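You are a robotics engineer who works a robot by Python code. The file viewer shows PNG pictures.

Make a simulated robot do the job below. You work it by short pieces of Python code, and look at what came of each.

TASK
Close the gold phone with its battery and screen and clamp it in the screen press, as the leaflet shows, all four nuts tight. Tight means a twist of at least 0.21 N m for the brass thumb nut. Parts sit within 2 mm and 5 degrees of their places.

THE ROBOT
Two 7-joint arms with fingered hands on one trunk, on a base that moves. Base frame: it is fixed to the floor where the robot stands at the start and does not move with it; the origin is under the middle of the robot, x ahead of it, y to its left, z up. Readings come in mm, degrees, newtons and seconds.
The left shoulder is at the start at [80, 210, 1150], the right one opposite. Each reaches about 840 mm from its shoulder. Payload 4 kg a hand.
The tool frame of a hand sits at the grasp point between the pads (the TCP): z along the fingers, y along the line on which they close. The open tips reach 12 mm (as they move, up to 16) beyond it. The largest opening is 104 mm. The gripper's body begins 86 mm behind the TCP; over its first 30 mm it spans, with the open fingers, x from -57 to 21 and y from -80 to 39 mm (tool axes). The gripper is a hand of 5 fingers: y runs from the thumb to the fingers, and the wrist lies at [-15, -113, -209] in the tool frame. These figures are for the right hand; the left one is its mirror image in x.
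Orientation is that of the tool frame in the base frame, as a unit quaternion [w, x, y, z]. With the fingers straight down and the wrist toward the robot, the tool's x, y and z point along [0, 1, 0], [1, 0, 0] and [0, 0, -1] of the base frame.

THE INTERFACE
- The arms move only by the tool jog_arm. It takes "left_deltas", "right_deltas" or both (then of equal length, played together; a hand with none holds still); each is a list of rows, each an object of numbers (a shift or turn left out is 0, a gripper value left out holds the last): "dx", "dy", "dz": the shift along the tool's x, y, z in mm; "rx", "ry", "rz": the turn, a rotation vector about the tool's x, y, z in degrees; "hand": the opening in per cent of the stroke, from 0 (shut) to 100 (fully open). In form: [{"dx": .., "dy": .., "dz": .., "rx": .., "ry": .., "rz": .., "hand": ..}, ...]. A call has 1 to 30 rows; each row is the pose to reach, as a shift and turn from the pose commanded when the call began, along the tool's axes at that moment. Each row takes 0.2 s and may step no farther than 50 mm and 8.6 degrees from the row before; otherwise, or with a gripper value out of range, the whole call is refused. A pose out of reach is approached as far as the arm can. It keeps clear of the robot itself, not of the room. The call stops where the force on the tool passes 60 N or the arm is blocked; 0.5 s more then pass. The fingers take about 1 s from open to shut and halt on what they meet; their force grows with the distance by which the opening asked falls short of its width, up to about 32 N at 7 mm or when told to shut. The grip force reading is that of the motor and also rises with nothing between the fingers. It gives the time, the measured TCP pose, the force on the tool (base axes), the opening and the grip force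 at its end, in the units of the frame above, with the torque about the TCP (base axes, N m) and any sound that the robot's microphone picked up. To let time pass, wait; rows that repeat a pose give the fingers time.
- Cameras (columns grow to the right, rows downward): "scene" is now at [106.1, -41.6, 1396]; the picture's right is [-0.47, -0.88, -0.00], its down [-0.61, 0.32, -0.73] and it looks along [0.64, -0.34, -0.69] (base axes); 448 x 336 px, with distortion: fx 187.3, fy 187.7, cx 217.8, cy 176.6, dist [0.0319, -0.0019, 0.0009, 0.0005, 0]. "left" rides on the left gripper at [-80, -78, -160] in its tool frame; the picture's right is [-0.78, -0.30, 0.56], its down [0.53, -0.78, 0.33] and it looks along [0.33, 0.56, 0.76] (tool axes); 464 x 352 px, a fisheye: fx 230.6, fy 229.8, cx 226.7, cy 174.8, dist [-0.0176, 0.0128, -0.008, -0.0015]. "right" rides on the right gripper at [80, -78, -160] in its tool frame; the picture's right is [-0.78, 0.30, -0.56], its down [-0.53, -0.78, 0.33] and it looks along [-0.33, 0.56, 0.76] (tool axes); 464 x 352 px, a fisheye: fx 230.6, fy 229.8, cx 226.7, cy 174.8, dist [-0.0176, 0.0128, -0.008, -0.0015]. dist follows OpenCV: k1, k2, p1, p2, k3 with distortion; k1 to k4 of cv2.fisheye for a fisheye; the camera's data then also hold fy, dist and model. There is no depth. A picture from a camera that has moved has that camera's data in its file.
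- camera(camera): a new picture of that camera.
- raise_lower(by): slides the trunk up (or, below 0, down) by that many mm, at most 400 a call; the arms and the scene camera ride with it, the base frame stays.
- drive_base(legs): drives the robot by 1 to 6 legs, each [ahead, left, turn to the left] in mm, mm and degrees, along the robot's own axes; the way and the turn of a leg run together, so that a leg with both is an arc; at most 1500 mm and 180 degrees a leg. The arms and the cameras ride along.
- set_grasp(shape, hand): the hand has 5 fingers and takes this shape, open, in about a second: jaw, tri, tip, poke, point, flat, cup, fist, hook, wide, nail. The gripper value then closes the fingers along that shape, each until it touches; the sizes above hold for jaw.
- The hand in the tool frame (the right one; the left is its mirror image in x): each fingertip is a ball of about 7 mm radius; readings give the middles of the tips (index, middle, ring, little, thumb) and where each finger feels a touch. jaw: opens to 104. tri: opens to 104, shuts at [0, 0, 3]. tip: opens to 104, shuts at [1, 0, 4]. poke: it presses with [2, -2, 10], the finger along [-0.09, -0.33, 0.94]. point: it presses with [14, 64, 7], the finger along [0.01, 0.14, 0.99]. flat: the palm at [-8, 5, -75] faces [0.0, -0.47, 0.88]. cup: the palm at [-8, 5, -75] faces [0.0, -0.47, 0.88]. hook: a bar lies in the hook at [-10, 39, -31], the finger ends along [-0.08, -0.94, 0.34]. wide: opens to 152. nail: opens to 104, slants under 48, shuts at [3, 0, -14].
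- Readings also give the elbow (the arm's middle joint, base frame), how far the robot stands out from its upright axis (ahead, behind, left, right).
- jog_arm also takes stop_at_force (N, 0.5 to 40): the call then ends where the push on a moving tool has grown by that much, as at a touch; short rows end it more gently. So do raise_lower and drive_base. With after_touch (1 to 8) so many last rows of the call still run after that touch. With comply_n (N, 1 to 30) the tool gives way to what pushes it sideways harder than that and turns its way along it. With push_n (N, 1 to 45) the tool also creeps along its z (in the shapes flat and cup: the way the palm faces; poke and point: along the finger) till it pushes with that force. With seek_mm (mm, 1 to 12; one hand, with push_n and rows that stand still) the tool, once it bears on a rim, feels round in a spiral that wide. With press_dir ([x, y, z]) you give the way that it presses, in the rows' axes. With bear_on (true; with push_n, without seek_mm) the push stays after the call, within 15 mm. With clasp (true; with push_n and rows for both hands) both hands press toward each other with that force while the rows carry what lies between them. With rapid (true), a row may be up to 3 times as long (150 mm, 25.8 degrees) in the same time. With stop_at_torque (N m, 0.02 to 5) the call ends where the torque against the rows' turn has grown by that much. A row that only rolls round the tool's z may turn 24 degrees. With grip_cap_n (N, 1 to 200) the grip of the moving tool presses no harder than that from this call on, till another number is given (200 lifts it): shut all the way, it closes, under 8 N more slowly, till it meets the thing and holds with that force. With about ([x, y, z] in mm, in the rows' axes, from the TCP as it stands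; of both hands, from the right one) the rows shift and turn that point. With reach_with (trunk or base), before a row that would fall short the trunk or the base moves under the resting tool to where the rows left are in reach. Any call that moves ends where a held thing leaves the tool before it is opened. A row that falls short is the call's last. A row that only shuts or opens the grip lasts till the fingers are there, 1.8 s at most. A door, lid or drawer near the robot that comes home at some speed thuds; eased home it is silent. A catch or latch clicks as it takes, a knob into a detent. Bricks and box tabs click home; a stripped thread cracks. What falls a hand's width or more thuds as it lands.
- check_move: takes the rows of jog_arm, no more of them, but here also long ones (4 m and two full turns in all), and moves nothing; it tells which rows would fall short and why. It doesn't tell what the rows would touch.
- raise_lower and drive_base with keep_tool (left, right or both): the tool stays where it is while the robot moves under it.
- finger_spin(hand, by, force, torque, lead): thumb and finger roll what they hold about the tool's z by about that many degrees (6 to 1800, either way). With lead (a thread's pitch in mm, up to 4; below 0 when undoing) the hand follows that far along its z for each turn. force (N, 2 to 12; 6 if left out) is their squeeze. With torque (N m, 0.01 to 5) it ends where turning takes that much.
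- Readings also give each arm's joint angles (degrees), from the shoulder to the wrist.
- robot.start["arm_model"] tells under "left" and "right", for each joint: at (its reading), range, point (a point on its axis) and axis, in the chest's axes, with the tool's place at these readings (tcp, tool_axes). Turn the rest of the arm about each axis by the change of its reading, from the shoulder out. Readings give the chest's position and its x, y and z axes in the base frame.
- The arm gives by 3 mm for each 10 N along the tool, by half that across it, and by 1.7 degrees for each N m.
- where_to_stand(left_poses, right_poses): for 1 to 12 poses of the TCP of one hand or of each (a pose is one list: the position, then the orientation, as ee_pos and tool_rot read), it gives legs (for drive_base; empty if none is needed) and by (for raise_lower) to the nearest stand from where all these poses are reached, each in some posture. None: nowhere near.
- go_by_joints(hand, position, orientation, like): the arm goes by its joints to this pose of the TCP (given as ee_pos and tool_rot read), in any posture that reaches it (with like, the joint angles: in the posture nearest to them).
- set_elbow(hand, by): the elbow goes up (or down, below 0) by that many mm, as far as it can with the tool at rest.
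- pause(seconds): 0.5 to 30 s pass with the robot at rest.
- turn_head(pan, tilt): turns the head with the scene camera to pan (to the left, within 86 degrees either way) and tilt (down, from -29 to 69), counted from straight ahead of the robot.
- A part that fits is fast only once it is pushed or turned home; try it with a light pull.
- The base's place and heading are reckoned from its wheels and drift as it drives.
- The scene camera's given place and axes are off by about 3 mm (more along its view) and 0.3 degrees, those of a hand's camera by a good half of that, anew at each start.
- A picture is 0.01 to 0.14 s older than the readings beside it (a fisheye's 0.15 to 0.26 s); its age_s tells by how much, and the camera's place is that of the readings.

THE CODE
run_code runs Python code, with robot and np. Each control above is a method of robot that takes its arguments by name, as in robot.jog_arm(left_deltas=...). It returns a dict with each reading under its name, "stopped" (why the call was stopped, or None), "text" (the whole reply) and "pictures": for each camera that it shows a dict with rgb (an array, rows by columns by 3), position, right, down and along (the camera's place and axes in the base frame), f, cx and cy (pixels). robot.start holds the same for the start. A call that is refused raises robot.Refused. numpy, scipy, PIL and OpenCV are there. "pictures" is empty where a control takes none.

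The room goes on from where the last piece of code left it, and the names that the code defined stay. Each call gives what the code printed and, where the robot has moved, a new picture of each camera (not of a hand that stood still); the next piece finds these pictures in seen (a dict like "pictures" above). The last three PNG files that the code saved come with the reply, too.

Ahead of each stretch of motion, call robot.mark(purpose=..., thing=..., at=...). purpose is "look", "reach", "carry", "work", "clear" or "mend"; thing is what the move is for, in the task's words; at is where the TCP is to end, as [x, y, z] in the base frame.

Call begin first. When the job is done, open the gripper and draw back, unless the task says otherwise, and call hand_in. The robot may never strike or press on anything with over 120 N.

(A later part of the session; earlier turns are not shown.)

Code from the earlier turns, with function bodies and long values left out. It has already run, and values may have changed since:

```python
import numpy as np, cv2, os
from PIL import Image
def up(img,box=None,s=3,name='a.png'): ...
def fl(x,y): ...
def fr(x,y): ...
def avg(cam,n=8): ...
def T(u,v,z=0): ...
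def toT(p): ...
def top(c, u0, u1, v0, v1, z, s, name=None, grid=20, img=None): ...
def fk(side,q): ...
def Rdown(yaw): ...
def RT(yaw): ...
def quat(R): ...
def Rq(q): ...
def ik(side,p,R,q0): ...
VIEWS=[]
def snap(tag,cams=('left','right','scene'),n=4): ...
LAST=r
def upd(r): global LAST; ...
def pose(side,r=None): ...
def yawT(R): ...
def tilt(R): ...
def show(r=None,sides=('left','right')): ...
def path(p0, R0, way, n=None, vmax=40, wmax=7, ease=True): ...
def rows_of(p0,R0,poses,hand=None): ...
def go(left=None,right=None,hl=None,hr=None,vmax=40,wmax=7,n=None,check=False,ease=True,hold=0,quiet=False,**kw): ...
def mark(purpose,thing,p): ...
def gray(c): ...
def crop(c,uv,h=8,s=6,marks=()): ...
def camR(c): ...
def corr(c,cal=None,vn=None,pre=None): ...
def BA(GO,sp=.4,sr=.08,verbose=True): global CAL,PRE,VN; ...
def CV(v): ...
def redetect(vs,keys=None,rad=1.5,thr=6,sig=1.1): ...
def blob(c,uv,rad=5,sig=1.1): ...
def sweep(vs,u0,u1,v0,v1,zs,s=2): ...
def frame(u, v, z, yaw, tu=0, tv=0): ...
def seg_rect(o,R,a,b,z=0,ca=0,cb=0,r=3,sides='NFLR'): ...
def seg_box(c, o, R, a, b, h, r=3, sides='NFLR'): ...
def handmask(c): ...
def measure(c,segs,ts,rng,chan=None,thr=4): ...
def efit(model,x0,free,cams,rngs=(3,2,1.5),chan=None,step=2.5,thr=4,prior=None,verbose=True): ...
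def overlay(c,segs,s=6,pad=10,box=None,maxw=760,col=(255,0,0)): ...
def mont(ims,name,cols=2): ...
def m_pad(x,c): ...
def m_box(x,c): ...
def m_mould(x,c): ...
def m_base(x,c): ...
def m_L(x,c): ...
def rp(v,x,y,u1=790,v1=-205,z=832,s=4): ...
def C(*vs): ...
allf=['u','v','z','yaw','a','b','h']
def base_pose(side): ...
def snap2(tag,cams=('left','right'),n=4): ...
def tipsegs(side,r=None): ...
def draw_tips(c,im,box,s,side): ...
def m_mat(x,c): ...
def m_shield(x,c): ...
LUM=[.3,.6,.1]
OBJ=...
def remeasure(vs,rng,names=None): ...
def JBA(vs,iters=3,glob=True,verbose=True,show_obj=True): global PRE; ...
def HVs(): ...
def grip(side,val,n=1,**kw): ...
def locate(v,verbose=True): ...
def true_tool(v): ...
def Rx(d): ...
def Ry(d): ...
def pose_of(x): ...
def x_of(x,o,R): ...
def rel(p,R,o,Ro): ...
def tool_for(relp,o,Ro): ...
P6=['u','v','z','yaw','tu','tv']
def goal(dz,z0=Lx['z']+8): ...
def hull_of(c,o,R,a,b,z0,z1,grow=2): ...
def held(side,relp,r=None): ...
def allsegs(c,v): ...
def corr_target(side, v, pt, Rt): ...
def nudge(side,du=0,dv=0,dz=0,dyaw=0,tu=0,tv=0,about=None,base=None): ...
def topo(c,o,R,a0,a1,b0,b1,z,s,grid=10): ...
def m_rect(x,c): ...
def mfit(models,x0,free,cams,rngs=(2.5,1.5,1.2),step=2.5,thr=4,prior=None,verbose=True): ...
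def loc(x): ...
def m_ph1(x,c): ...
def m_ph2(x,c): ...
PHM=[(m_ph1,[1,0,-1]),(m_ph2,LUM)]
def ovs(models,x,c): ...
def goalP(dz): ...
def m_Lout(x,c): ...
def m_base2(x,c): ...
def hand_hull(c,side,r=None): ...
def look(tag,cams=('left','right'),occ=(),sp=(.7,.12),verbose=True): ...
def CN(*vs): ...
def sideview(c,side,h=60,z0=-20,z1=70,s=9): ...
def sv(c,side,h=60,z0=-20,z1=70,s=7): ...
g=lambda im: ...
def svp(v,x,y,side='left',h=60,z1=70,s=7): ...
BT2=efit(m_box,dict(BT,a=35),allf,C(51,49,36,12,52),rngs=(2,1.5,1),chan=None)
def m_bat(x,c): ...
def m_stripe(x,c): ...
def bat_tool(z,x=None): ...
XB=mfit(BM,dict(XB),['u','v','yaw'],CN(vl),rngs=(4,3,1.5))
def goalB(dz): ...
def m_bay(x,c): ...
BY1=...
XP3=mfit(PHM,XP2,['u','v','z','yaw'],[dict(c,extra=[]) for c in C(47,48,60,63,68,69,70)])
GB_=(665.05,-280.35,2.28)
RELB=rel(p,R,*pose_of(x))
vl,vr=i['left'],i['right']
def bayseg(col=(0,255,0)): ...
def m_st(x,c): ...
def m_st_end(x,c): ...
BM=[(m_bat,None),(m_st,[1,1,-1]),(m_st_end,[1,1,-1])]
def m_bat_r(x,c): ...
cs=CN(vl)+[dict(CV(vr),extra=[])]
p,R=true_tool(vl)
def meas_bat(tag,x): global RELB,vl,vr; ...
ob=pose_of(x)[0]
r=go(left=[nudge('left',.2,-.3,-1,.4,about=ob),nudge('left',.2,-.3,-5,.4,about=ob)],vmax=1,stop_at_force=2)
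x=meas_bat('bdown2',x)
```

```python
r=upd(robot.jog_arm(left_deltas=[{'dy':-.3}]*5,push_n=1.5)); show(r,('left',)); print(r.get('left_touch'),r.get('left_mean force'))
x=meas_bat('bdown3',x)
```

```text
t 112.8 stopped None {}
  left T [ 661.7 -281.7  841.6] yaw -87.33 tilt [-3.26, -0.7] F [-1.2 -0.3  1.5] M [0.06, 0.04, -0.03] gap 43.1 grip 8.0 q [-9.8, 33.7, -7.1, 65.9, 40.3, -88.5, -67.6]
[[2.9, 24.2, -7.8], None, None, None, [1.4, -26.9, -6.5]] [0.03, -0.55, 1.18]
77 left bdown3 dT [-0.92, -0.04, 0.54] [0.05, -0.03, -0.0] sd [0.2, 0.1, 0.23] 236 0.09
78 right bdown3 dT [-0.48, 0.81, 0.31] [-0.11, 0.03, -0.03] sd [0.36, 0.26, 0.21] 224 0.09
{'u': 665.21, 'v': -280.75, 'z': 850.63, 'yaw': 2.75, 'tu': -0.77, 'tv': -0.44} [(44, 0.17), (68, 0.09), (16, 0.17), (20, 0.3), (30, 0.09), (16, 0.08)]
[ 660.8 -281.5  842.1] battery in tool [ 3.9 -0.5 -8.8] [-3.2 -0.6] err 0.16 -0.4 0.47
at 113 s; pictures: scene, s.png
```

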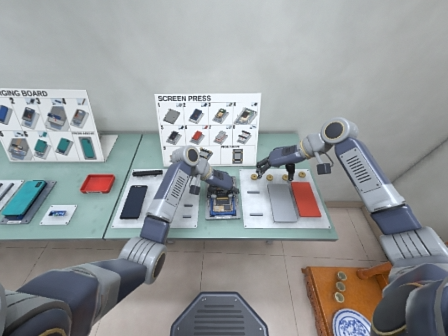

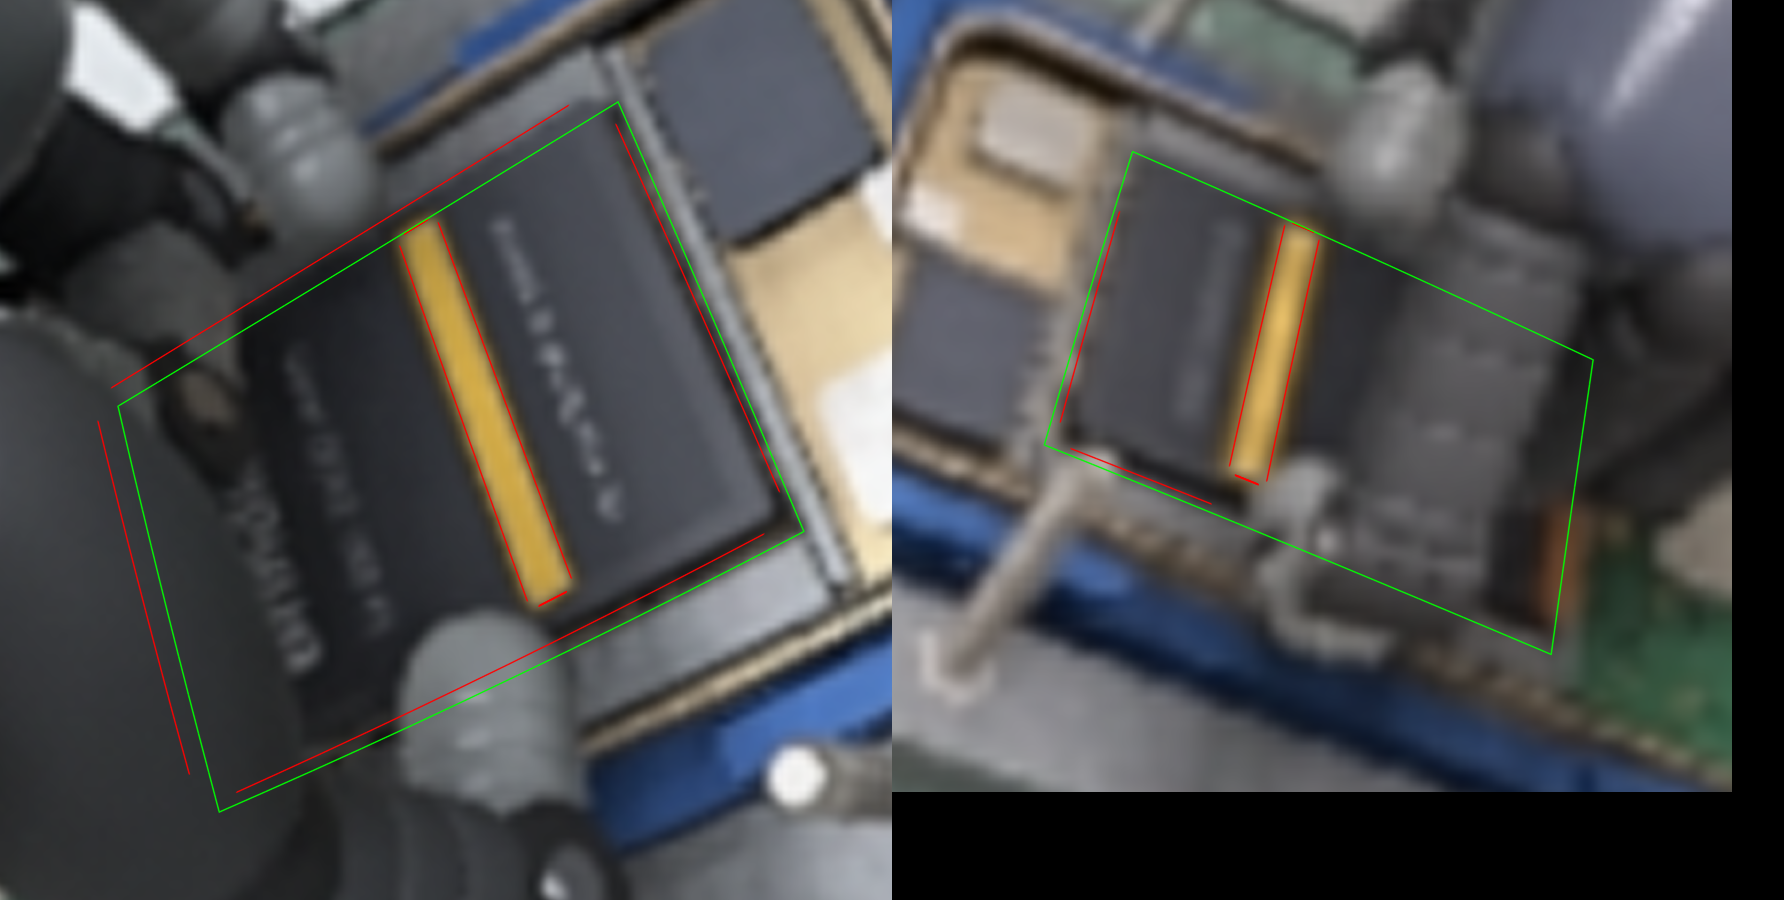

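```python
mark('clear','battery',T(662,-280,900))
r=upd(robot.jog_arm(left_deltas=[{'hand':46.5},{'dz':-.5}])); show(r,('left',)); print(r.get('left_touch'))
r=go(left=[nudge('left',0,0,10),nudge('left',0,3,52)],vmax=16,hold=2)
i=look('bset',occ=[(*goalP(0),40,30,-8,0)]); vl,vr=i['left'],i['right']
x0=dict(u=GB_[0],v=GB_[1],z=847.3,yaw=2.3,tu=0,tv=0)
x=mfit([(m_bat,None)]+BM[1:],x0,P6,CN(vl)+[dict(CV(vr),extra=[])],rngs=(2.5,2,1.5),step=1.5)
mont([overlay(CV(v),m_st(x,CV(v)),14,pad=30,maxw=900) for v in (vl,vr)],'s.png')
```

```text
t 114.2 stopped None {}
  left T [ 661.7 -282.   841.8] yaw -87.33 tilt [-3.28, -0.58] F [-0.3 -1.   3. ] M [0.11, -0.02, 0.01] gap 48.6 grip 0.0 q [-9.8, 33.7, -7.1, 65.9, 40.3, -88.5, -67.5]
[None, None, None, None, [-0.5, -37.0, -7.6]]
t 115.9 stopped None {}
  left T [ 660.4 -276.4  893.6] yaw -86.87 tilt [-3.26, -0.71] F [ 0.6 -0.4 -0.7] M [0.0, 0.0, -0.01] gap 48.2 grip 0.0 q [-9.3, 36.2, -6.8, 72.3, 40.7, -95.6, -62.0]
79 left bset dT [-0.27, 1.73, 0.57] [0.03, -0.02, -0.02] sd [0.28, 0.15, 0.23] 285 0.12
80 right bset dT [-0.39, 0.88, 0.38] [-0.12, 0.05, -0.03] sd [0.34, 0.25, 0.21] 255 0.09
{'u': 664.93, 'v': -279.06, 'z': 848.42, 'yaw': 2.2, 'tu': -1.3, 'tv': -0.69} [(89, 0.42), (56, 0.14), (16, 0.28), (74, 0.19), (30, 0.06), (16, 0.3)]
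at 116 s; pictures: scene, left, s.png
```

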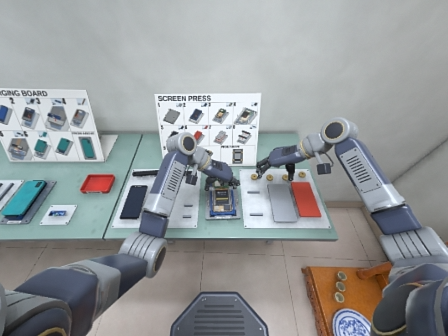

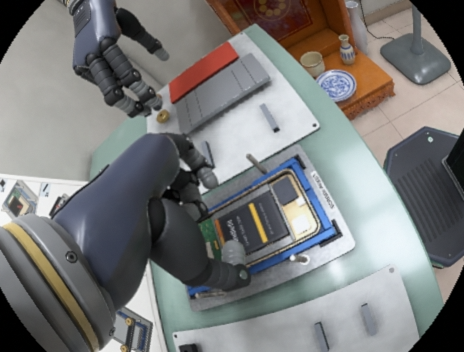

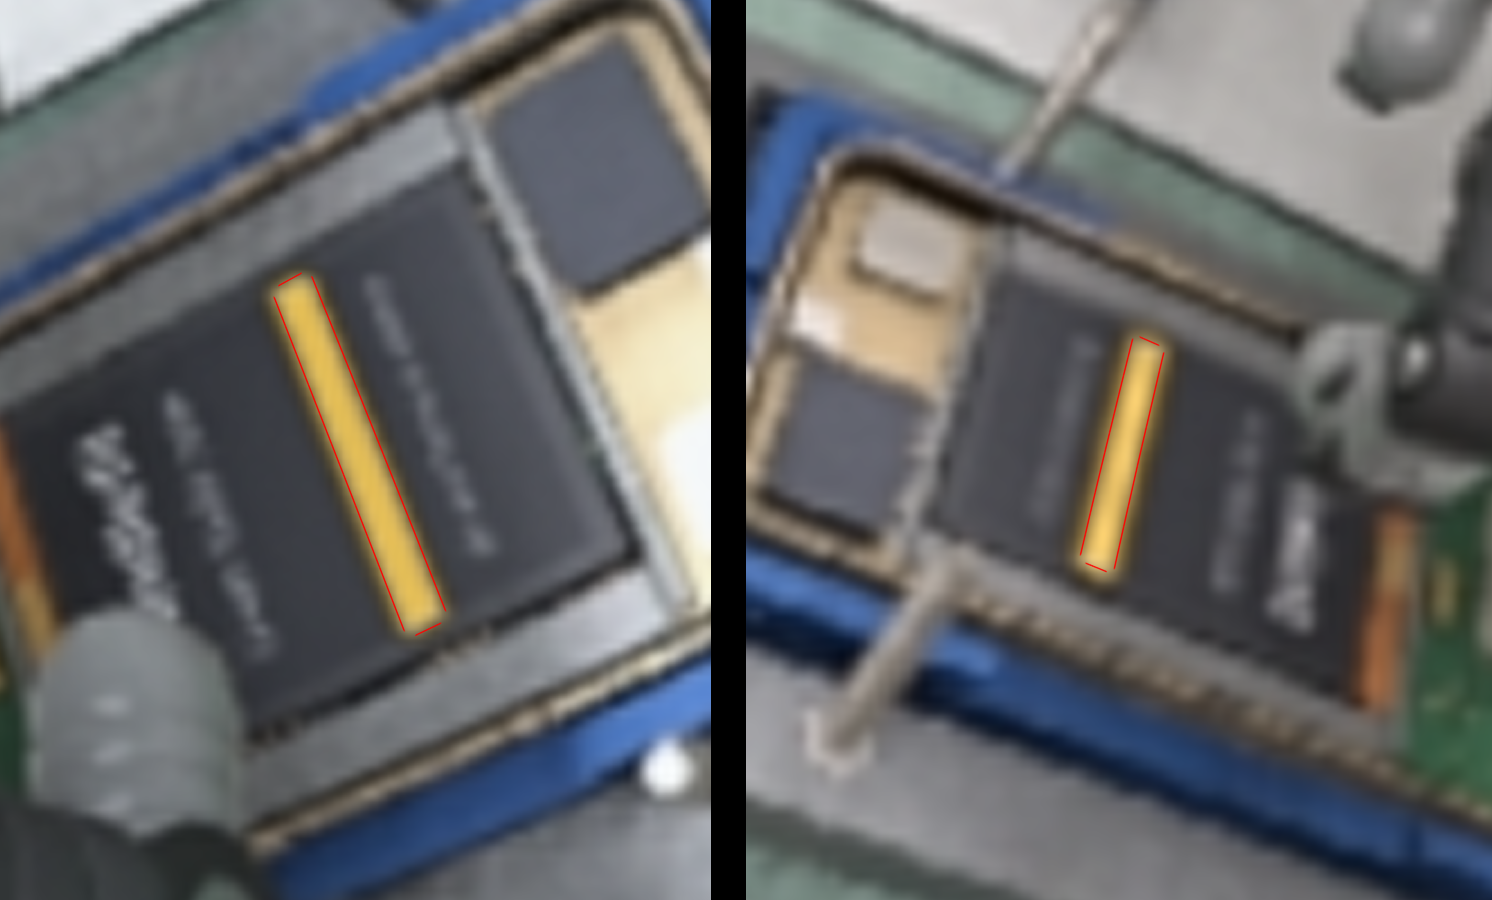

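```python
def m_org(x,c):
    o,R=pose_of(x); return seg_rect(o,R,x.get('oa',2),x.get('ob',25),0,x.get('oc',33),0,r=1.5,sides='N')
OR=efit(m_org,dict(BT2,z=828.6),['oc'] if 0 else [],C(51),verbose=False) if 0 else None
ref=dict(u=BT2['u'],v=BT2['v'],z=828.6,yaw=90.03,tu=0,tv=0)
ref=mfit(BM[1:],ref,['u','v','z'],[dict(c,extra=[]) for c in C(49,51,52,55,36,12)],step=1.5)
OR=efit(m_org,dict(ref,oc=33),['oc'],[dict(c,extra=[]) for c in C(49,51,52,55,12)],chan=[1,0,-1],rngs=(2,1.5),step=2)
m_org2=lambda x,c:m_org(dict(x,oc=OR['oc']),c)
cs=[dict(CV(vl),extra=[]),dict(CV(vr),extra=[])]
xp=mfit(PHM,XP3,['u','v','z','yaw'],cs)
xp2=mfit(PHM[1:],XP3,['u','v','z'],cs)
x=mfit(BM[1:]+[(m_org2,[1,0,-1])],x,P6,cs,step=1.5)
Image.fromarray(np.hstack([topo(CV(v),*frame(BY1['u'],BY1['v'],846.6,BY1['yaw']),-48,48,-42,42,0,9) for v in (vl,vr)])).save('s.png')
```

```text
{'u': 731.76, 'v': -54.65, 'z': 829.22, 'yaw': 90.03, 'tu': 0.0, 'tv': 0.0} [(54, 0.05), (16, 0.16), (62, 0.07), (16, 0.1), (19, 0.12), (8, 0.03), (19, 0.12), (8, 0.03), (38, 0.07), (16, 0.26), (34, 0.11), (16, 0.36)]
{'u': 731.76, 'v': -54.65, 'z': 829.22, 'yaw': 90.03, 'tu': 0, 'tv': 0, 'oc': 32.39}
   per view n, med|r|: [(10, 0.04), (22, 0.14), (11, 0.58), (11, 0.52), (6, 0.42)]
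{'u': 676.14, 'v': -277.93, 'z': 850.46, 'yaw': 2.92, 'tu': 0.34, 'tv': -0.36} [(77, 0.19), (12, 0.22), (79, 0.31), (31, 0.3)]
{'u': 676.15, 'v': -278.7, 'z': 851.74, 'yaw': 2.28, 'tu': 0.34, 'tv': -0.36} [(23, 0.74), (28, 0.25)]
{'u': 665.18, 'v': -279.32, 'z': 847.62, 'yaw': 2.7, 'tu': 0.38, 'tv': 1.44} [(56, 0.04), (16, 0.04), 0, (30, 0.09), (16, 0.03), (12, 0.08)]
at 116 s; pictures: s.png
```

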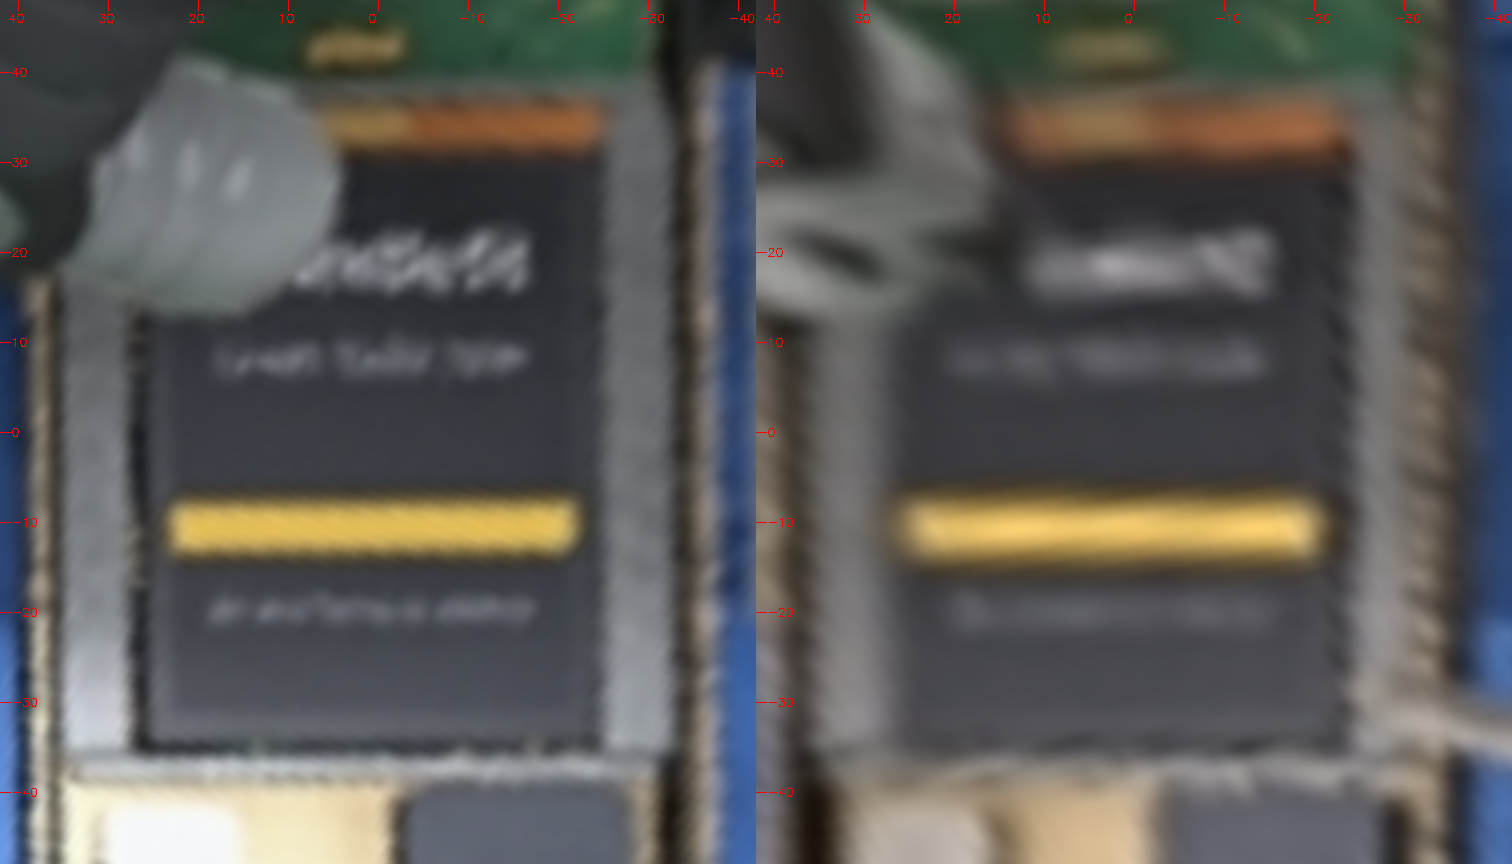

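```python
OBJ['ph2']['v1']=76
mark('reach','screen',T(648,62,838))
WL=[(T(660,-235,915),RT(-88)),(T(649,20,915),RT(-90)),(T(648,62,895),RT(-90))]
print(go(left=WL,check=True)[:200])
r=go(left=WL,vmax=42)
r=upd(robot.set_grasp(shape='tri',hand='left'))
i=look('shover',occ=[(*goalP(0),40,30,-8,0)]); vl,vr=i['left'],i['right']
up(g(VIEWS[vl]['rgb']),(150,110,400,330),5.5,'l.png')
up(VIEWS[vr]['rgb'],(110,50,270,180),9,'r.png')
```

```text
every row is in reach
left fingertips at the last pose, as now bent (base frame): [[644.0, -79.0, 908.0], [660.0, -47.0, 942.0], [676.0, -46.0, 950.0], [687.0, -47.0, 956.0], [655.0, -17.0, 908.0]]
t 119.1 stopped None {}
  left T [648.1  59.9 895.7] yaw -90.22 tilt [0.11, 0.01] F [-0.7  0.8  0.4] M [-0.02, -0.01, 0.0] gap 48.2 grip 0.0 q [44.3, 44.8, -28.0, 63.0, 57.8, -112.0, -97.2]
81 left shover dT [-0.25, -0.12, 0.52] [0.05, -0.07, 0.03] sd [0.34, 0.34, 0.33] 199 0.11
82 right shover dT [-0.33, 0.48, 0.85] [0.03, -0.02, -0.02] sd [0.31, 0.21, 0.2] 301 0.1
at 122 s; pictures: scene, left, l.png, r.png
```

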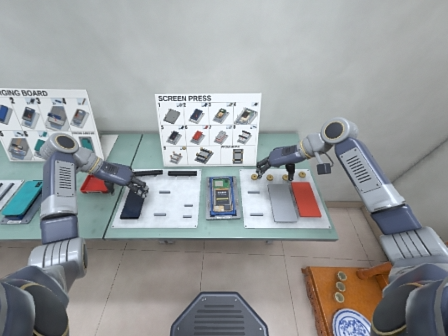

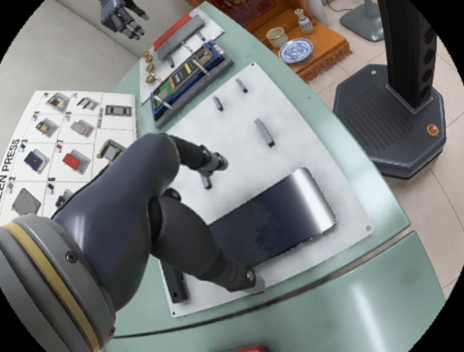

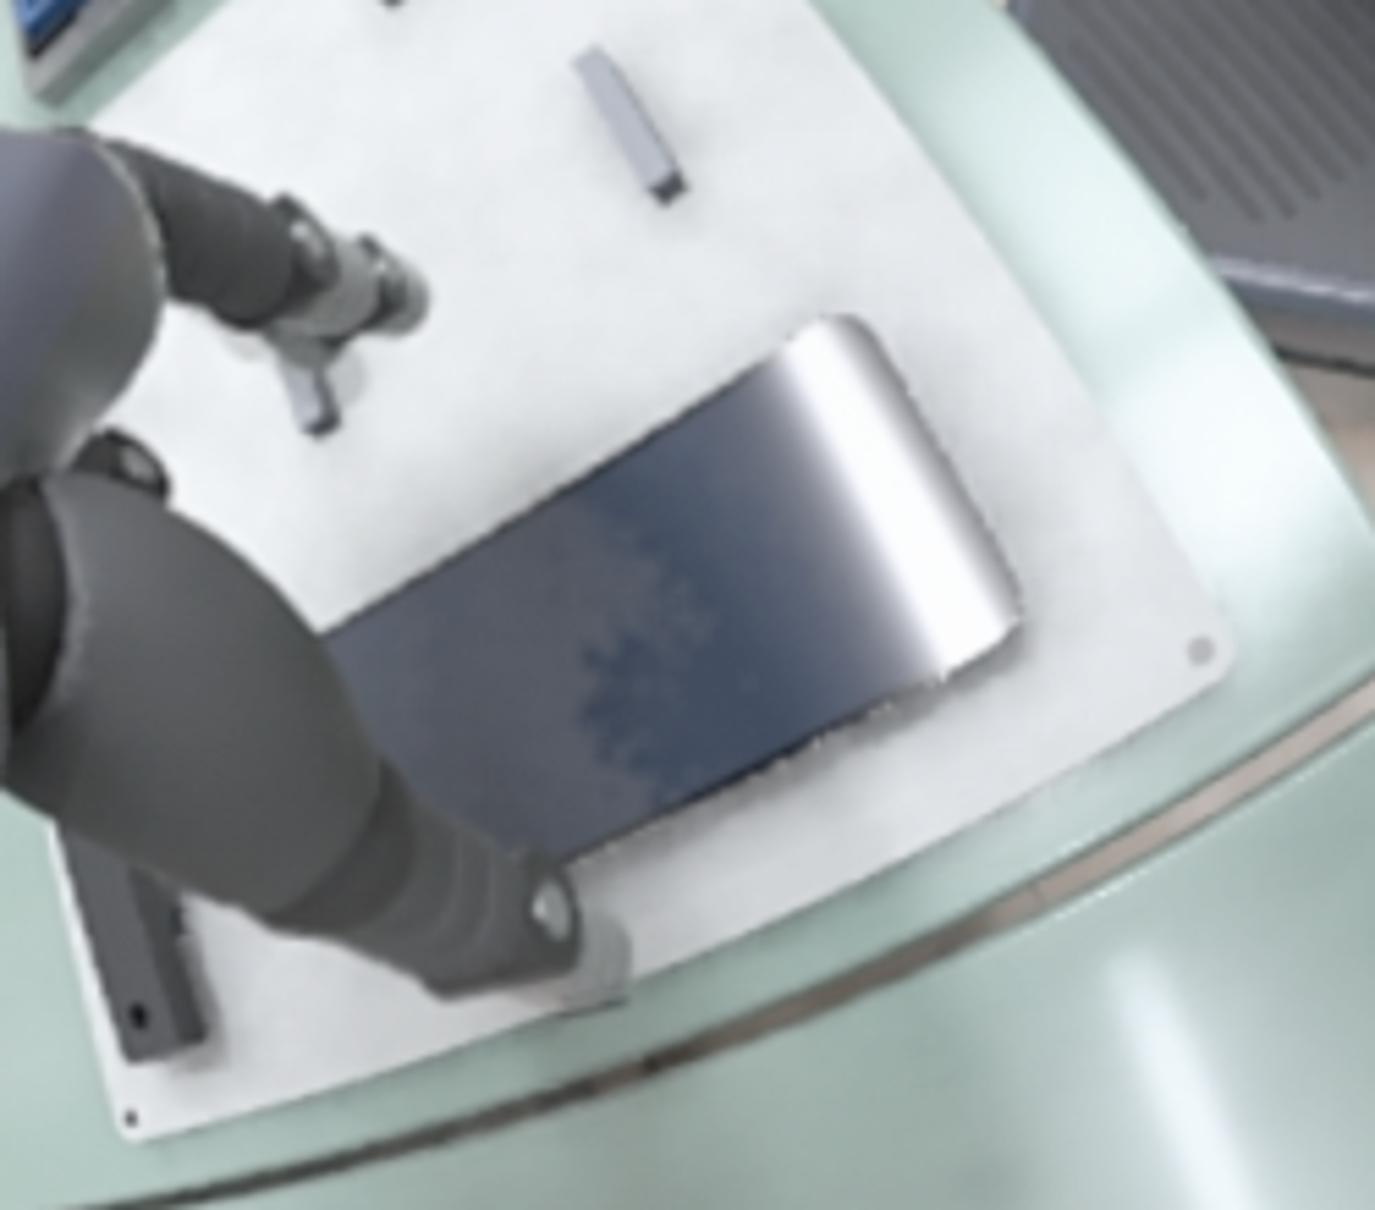

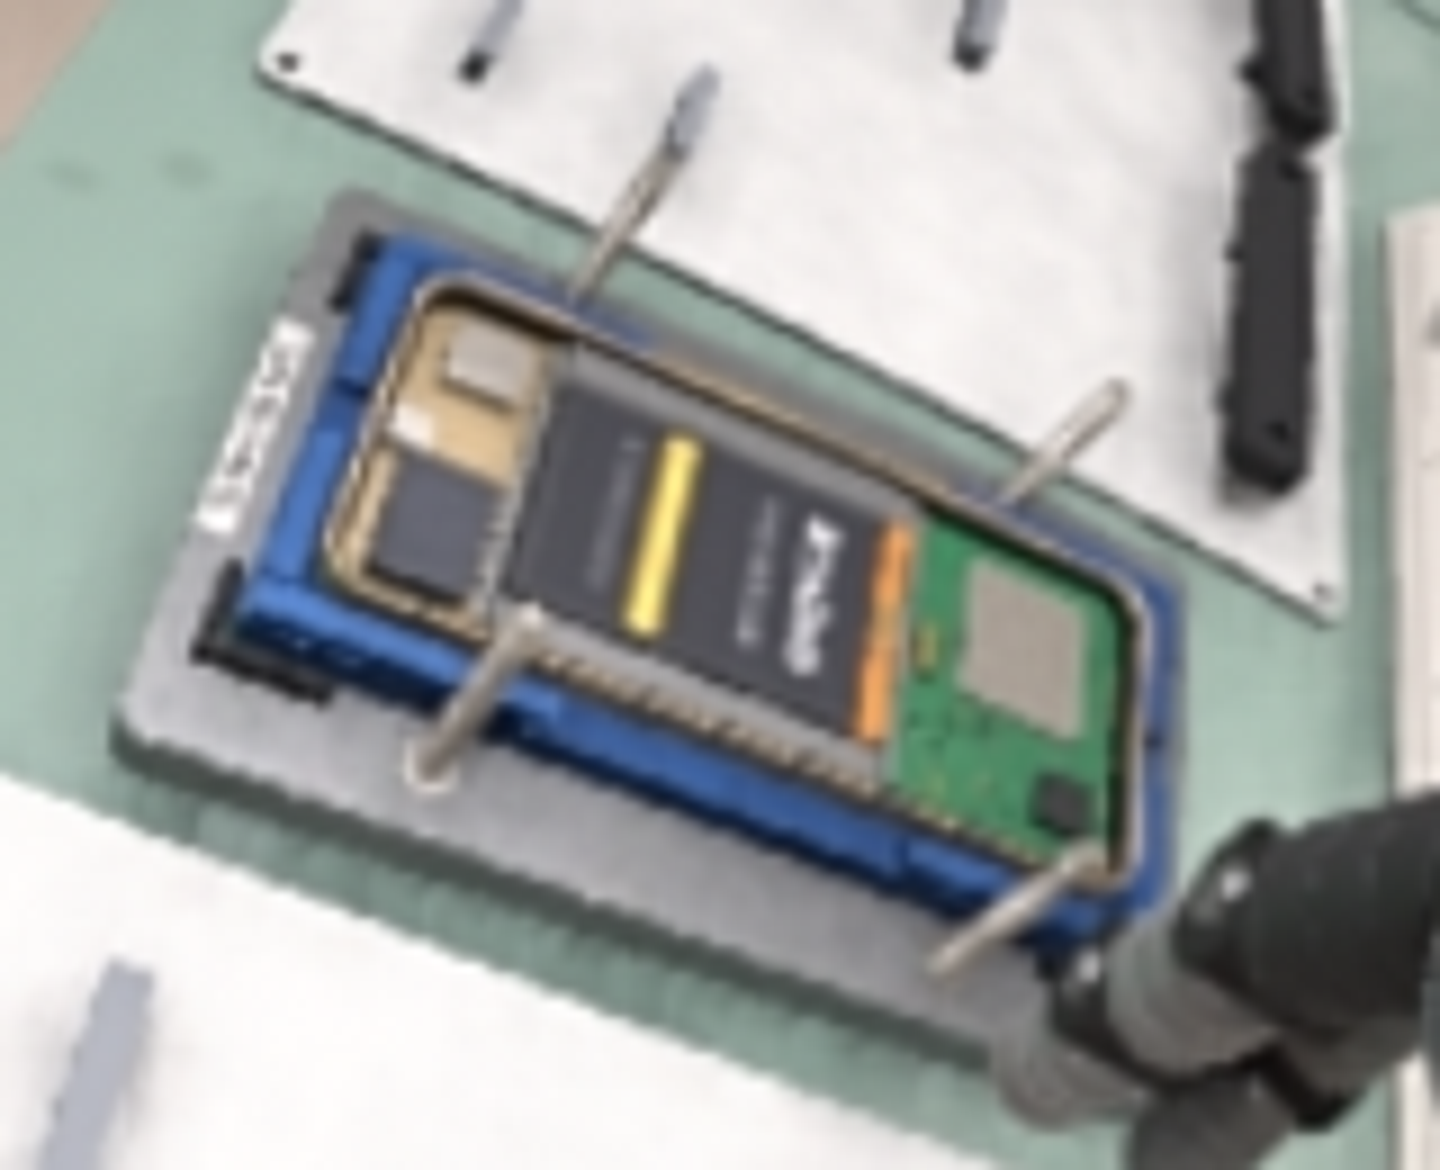

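```python
sv_=[dict(c,extra=[]) for c in C(0,3,9,36,81,49,42,44,46,48,58,37,40,18)]
SC=efit(m_box,dict(u=646,v=62,z=836,yaw=0,a=75.5,b=35.5,h=2.5,r=11),allf,sv_,rngs=(2,1.5,1.2),chan=LUM,thr=10)
mont([overlay(c,m_box(SC,c),9,pad=6,maxw=700) for c in C(0,81,42,36)],'s.png')
o,R=frame(SC['u'],SC['v'],SC['z'],SC['yaw'])
Image.fromarray(g(np.hstack([topo(CV(v),o,R,-85,85,-45,45,0,5) for v in (0,3,81,42)]))).save('l.png')
o,R=frame(676.4,-279.9,850.2,2.28)
Image.fromarray(g(np.hstack([topo(CV(v),o,R,-90,-20,-50,50,0,9,grid=5) for v in (69,71)]))).save('r.png')
```

```text
{'u': 651.14, 'v': 62.18, 'z': 835.92, 'yaw': -0.16, 'a': 75.09, 'b': 35.0, 'h': 0.02, 'r': 11}
   per view n, med|r|: [(59, 0.09), (55, 0.11), (45, 0.15), (64, 0.09), (80, 0.12), (55, 0.11), (50, 0.29), (46, 0.14), (46, 0.11), (47, 0.15), (21, 0.04), (36, 0.11), (31, 0.11), (26, 0.37)]
at 122 s; pictures: s.png, l.png, r.png
```

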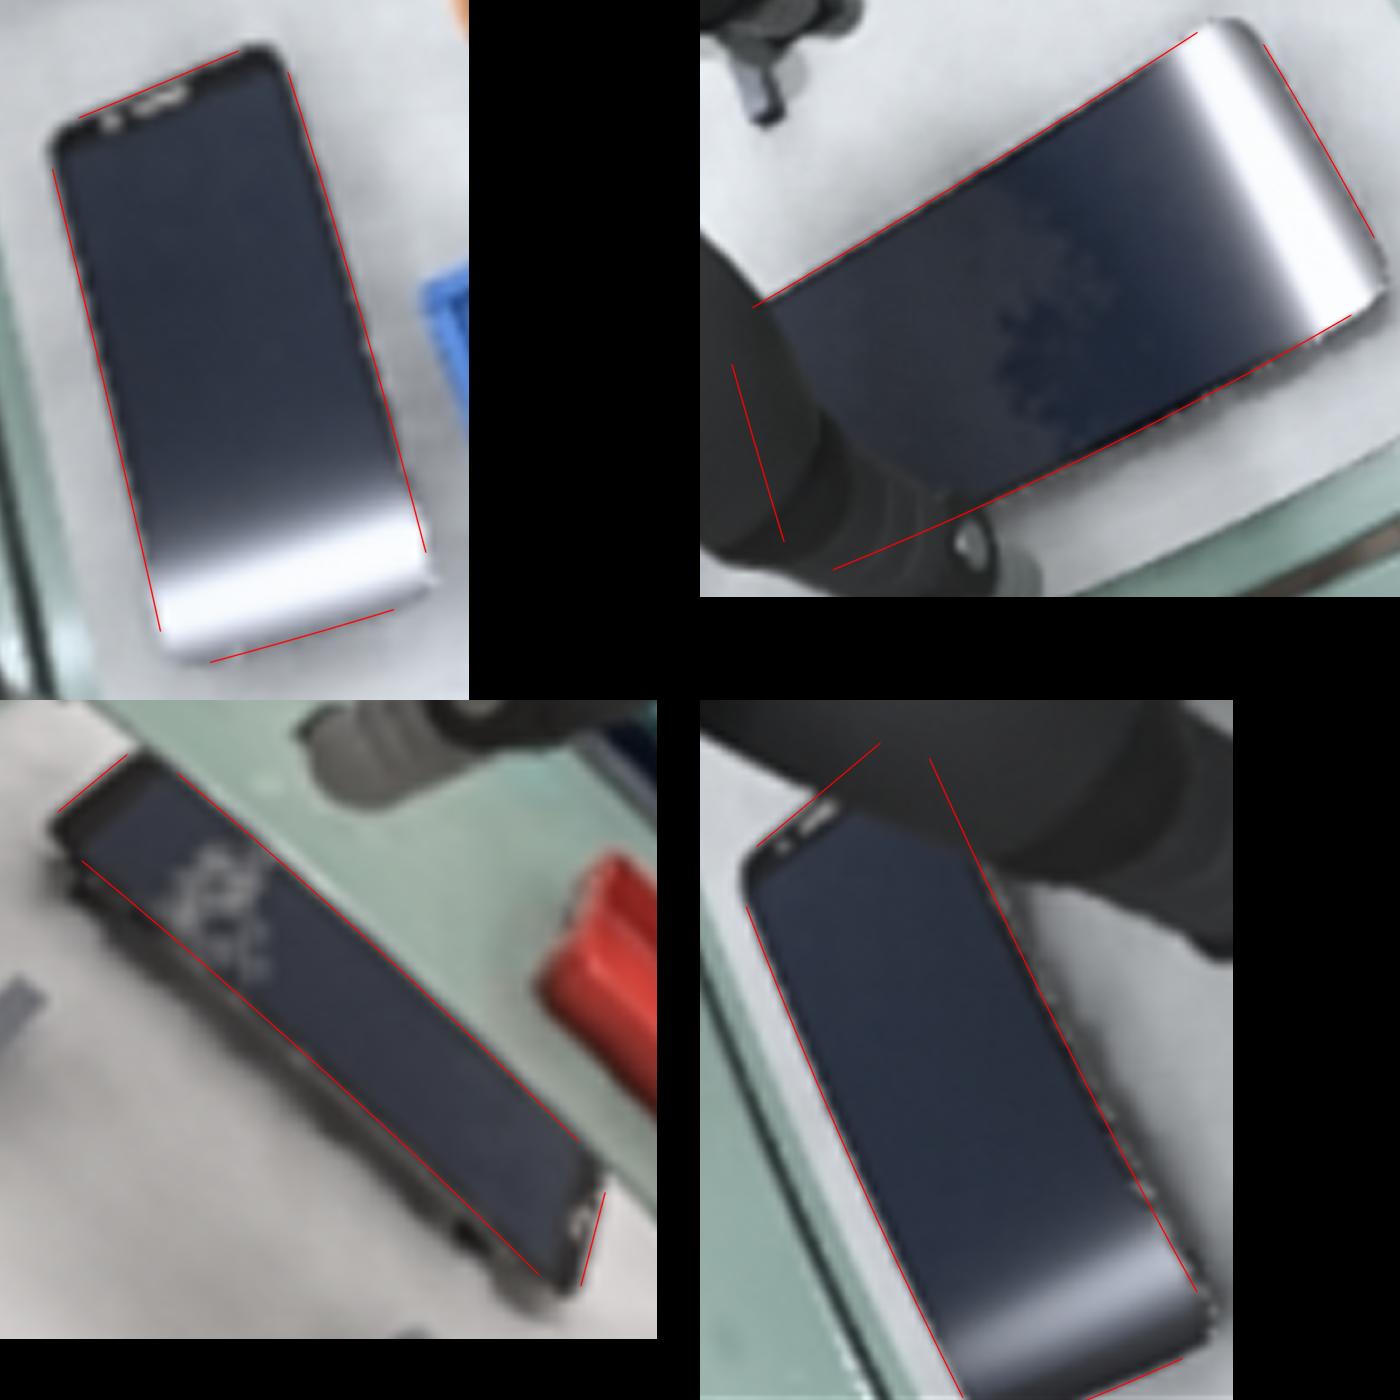

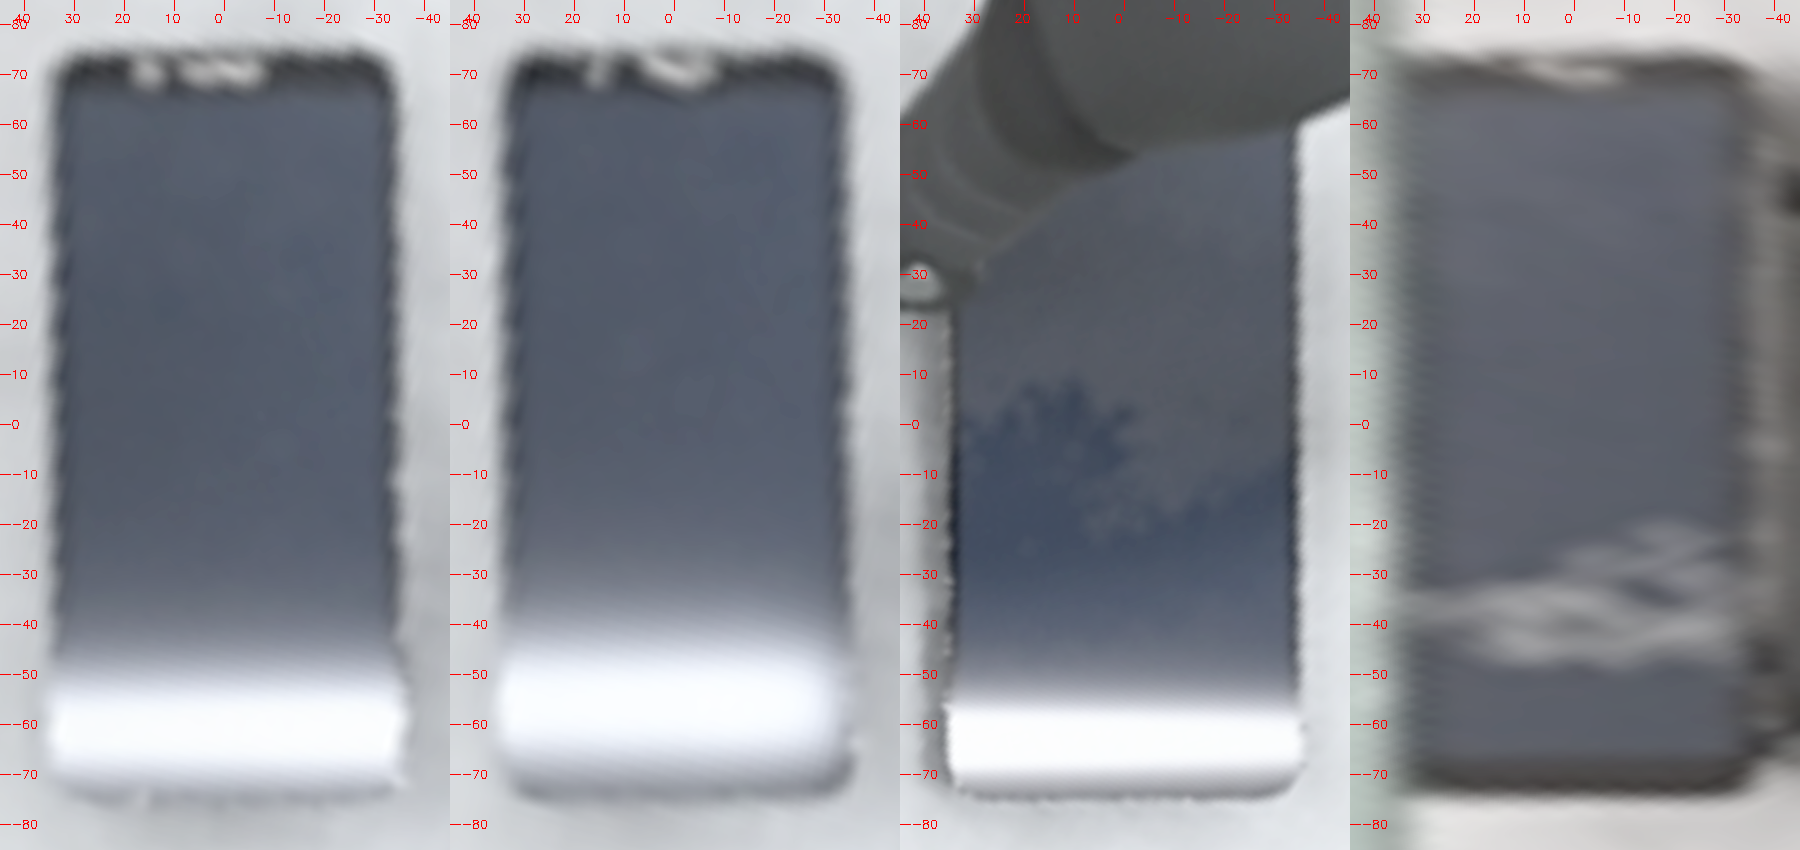

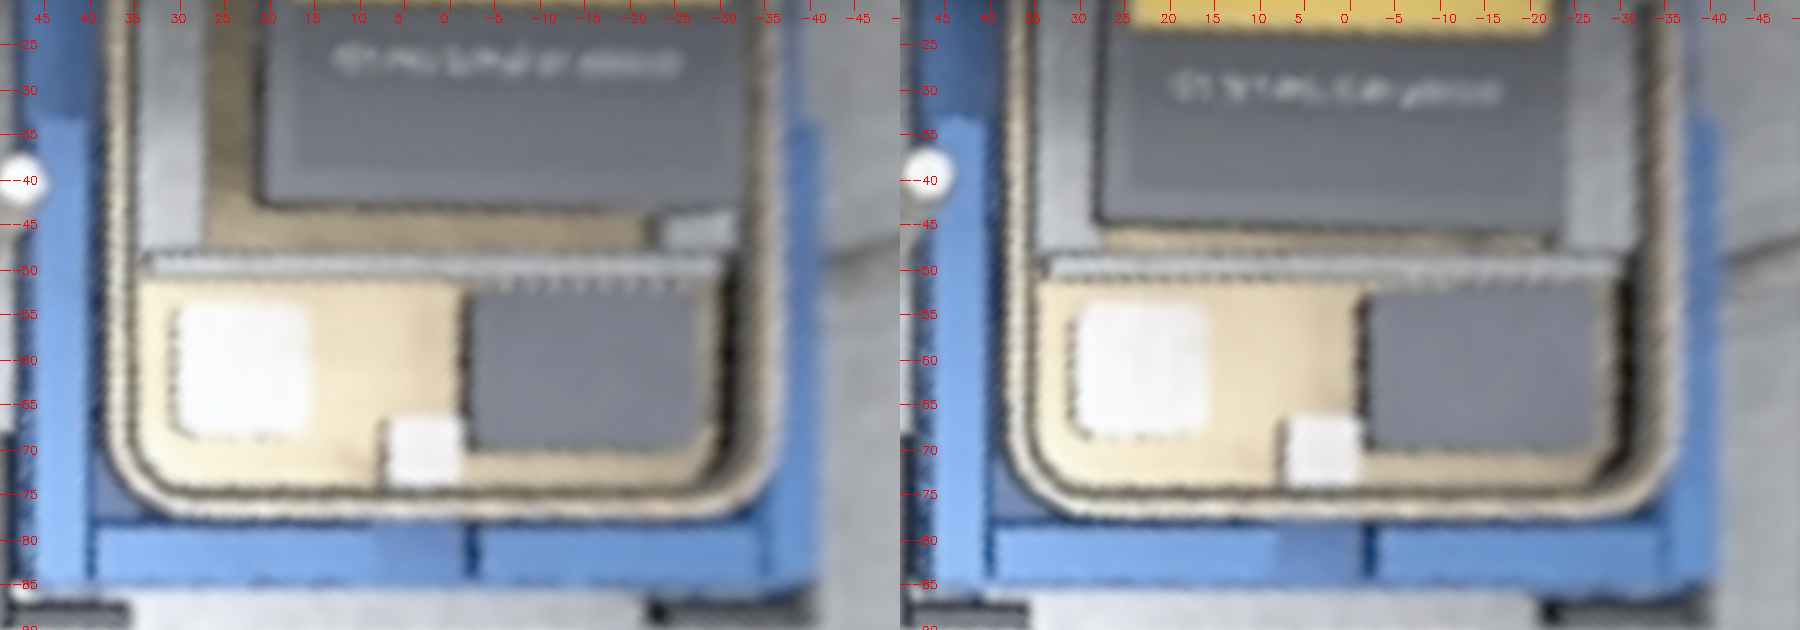

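```python
XS=dict(u=SC['u'],v=SC['v'],z=SC['z'],yaw=SC['yaw'],tu=0,tv=0)
def m_scr(x,c):
    o,R=pose_of(x); return seg_rect(o,R,75.05,35.0,r=11)
SM=[(m_scr,LUM)]
Rs=RT(-90.15)@Rx(-1.0)
pt,Rt=corr_target('left',81,T(651.1,62.2,842),Rs)
r=go(left=[(pt,Rt)],hl=80,vmax=16,hold=2); print(r['left_fingertips'])
i=look('sdown',('left',)); vl=i['left']
x=mfit(SM,XS,['u','v','yaw'],CN(vl))
p,R=true_tool(vl); print(toT(p),'screen in tool',rel(p,R,*pose_of(x))[0],x['yaw']-90-yawT(R),tilt(R))
```

```text
t 125.8 stopped None {}
  left T [653.2  63.7 839.4] yaw -90.11 tilt [-0.03, -1.04] F [-0.2  1.  -0.7] M [-0.01, 0.02, 0.04] gap 83.5 grip 0.1 q [43.4, 43.3, -28.7, 54.0, 56.0, -105.3, -104.5]
[[-7.8, 49.9, 5.7], [8.9, 44.3, 3.8], [25.5, -6.6, -59.3], [36.1, -8.5, -64.7], [-0.1, -40.0, 4.3]]
83 left sdown dT [-0.43, -0.58, 0.61] [0.0, 0.02, 0.02] sd [0.3, 0.42, 0.35] 187 0.1
{'u': 651.06, 'v': 61.26, 'z': 835.92, 'yaw': -0.02, 'tu': 0.0, 'tv': 0.0} [(92, 0.1)]
[652.7  63.1 840. ] screen in tool [-1.6  1.8  4.1] 0.06802495535475828 [-0. -1.]
at 126 s; pictures: scene, left
```

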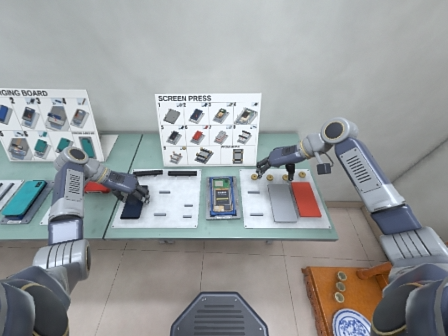

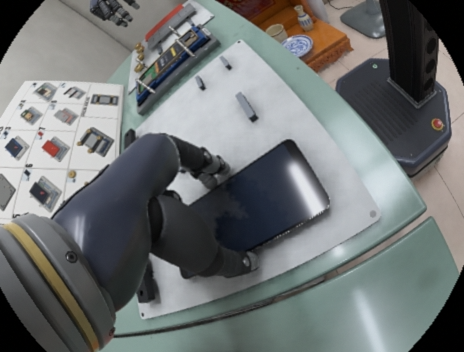

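```python
print(LAST['text'])
c=CV(vl); box=np.array([170,120,350,300]); im=overlay(c,ovs(SM,x,c),6,box=box,maxw=1300); draw_tips(c,im,box,6,'left'); Image.fromarray(g(im)).save('l.png')
```

```text
time_s: 125.8
left_ee_pos: [654.6, -46.7, 839.4]
left_tool_rot: [0.009, 0.996, -0.085, -0.001]
left_force: [0.0, 1.0, -0.7]
left_mean force: [-0.1, -0.08, 0.01]
left_wrist_torque: [-0.01, 0.02, 0.04]
left_finger_gap: 83.5
left_grasp_force: 0.1
left_shape: tri
left_fingertips: [[-7.8, 49.9, 5.7], [8.9, 44.3, 3.8], [25.5, -6.6, -59.3], [36.1, -8.5, -64.7], [-0.1, -40.0, 4.3]]
left_touch: [-, [9.3, 37.4, 4.9], -, -, [-0.2, -33.6, 5.0]]
left_joint angles: [43.4, 43.3, -28.7, 54.0, 56.0, -105.3, -104.5]
left_elbow: [392.7, 18.4, 1014.0]
right_ee_pos: [596.0, -570.1, 945.3]
right_tool_rot: [0.002, 0.206, 0.979, 0.0]
right_force: [0.0, 0.1, 0.3]
right_mean force: [0.12, -0.12, 0.08]
right_wrist_torque: [-0.01, 0.0, -0.03]
right_finger_gap: 88.2
right_grasp_force: 0.0
right_shape: tri
right_fingertips: [[9.3, 50.1, 3.3], [-9.2, 50.3, 4.2], [-24.9, -7.5, -55.6], [-35.6, -8.0, -62.2], [-0.1, -51.6, 3.5]]
right_joint angles: [49.3, 54.9, -62.8, 80.2, 80.5, -85.3, -56.4]
right_elbow: [279.0, -729.8, 1062.6]
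left joints allow a turn about the tool's z of: [80.0, -290.0]
trunk travel left (down, up): [-617.0, 223.0]
robot x, y, heading: [123.6, -289.3, -9.7]
stands out: [576.0, 270.0, 503.0, 476.0]
chest position: [128.2, -294.1, 1241.8]
chest axes: [[0.9863, -0.165, -0.0028], [0.165, 0.9863, -0.0002], [0.0027, -0.0003, 1.0]]
head pan, tilt: [0.1, 51.9]
at 126 s; pictures: l.png
```

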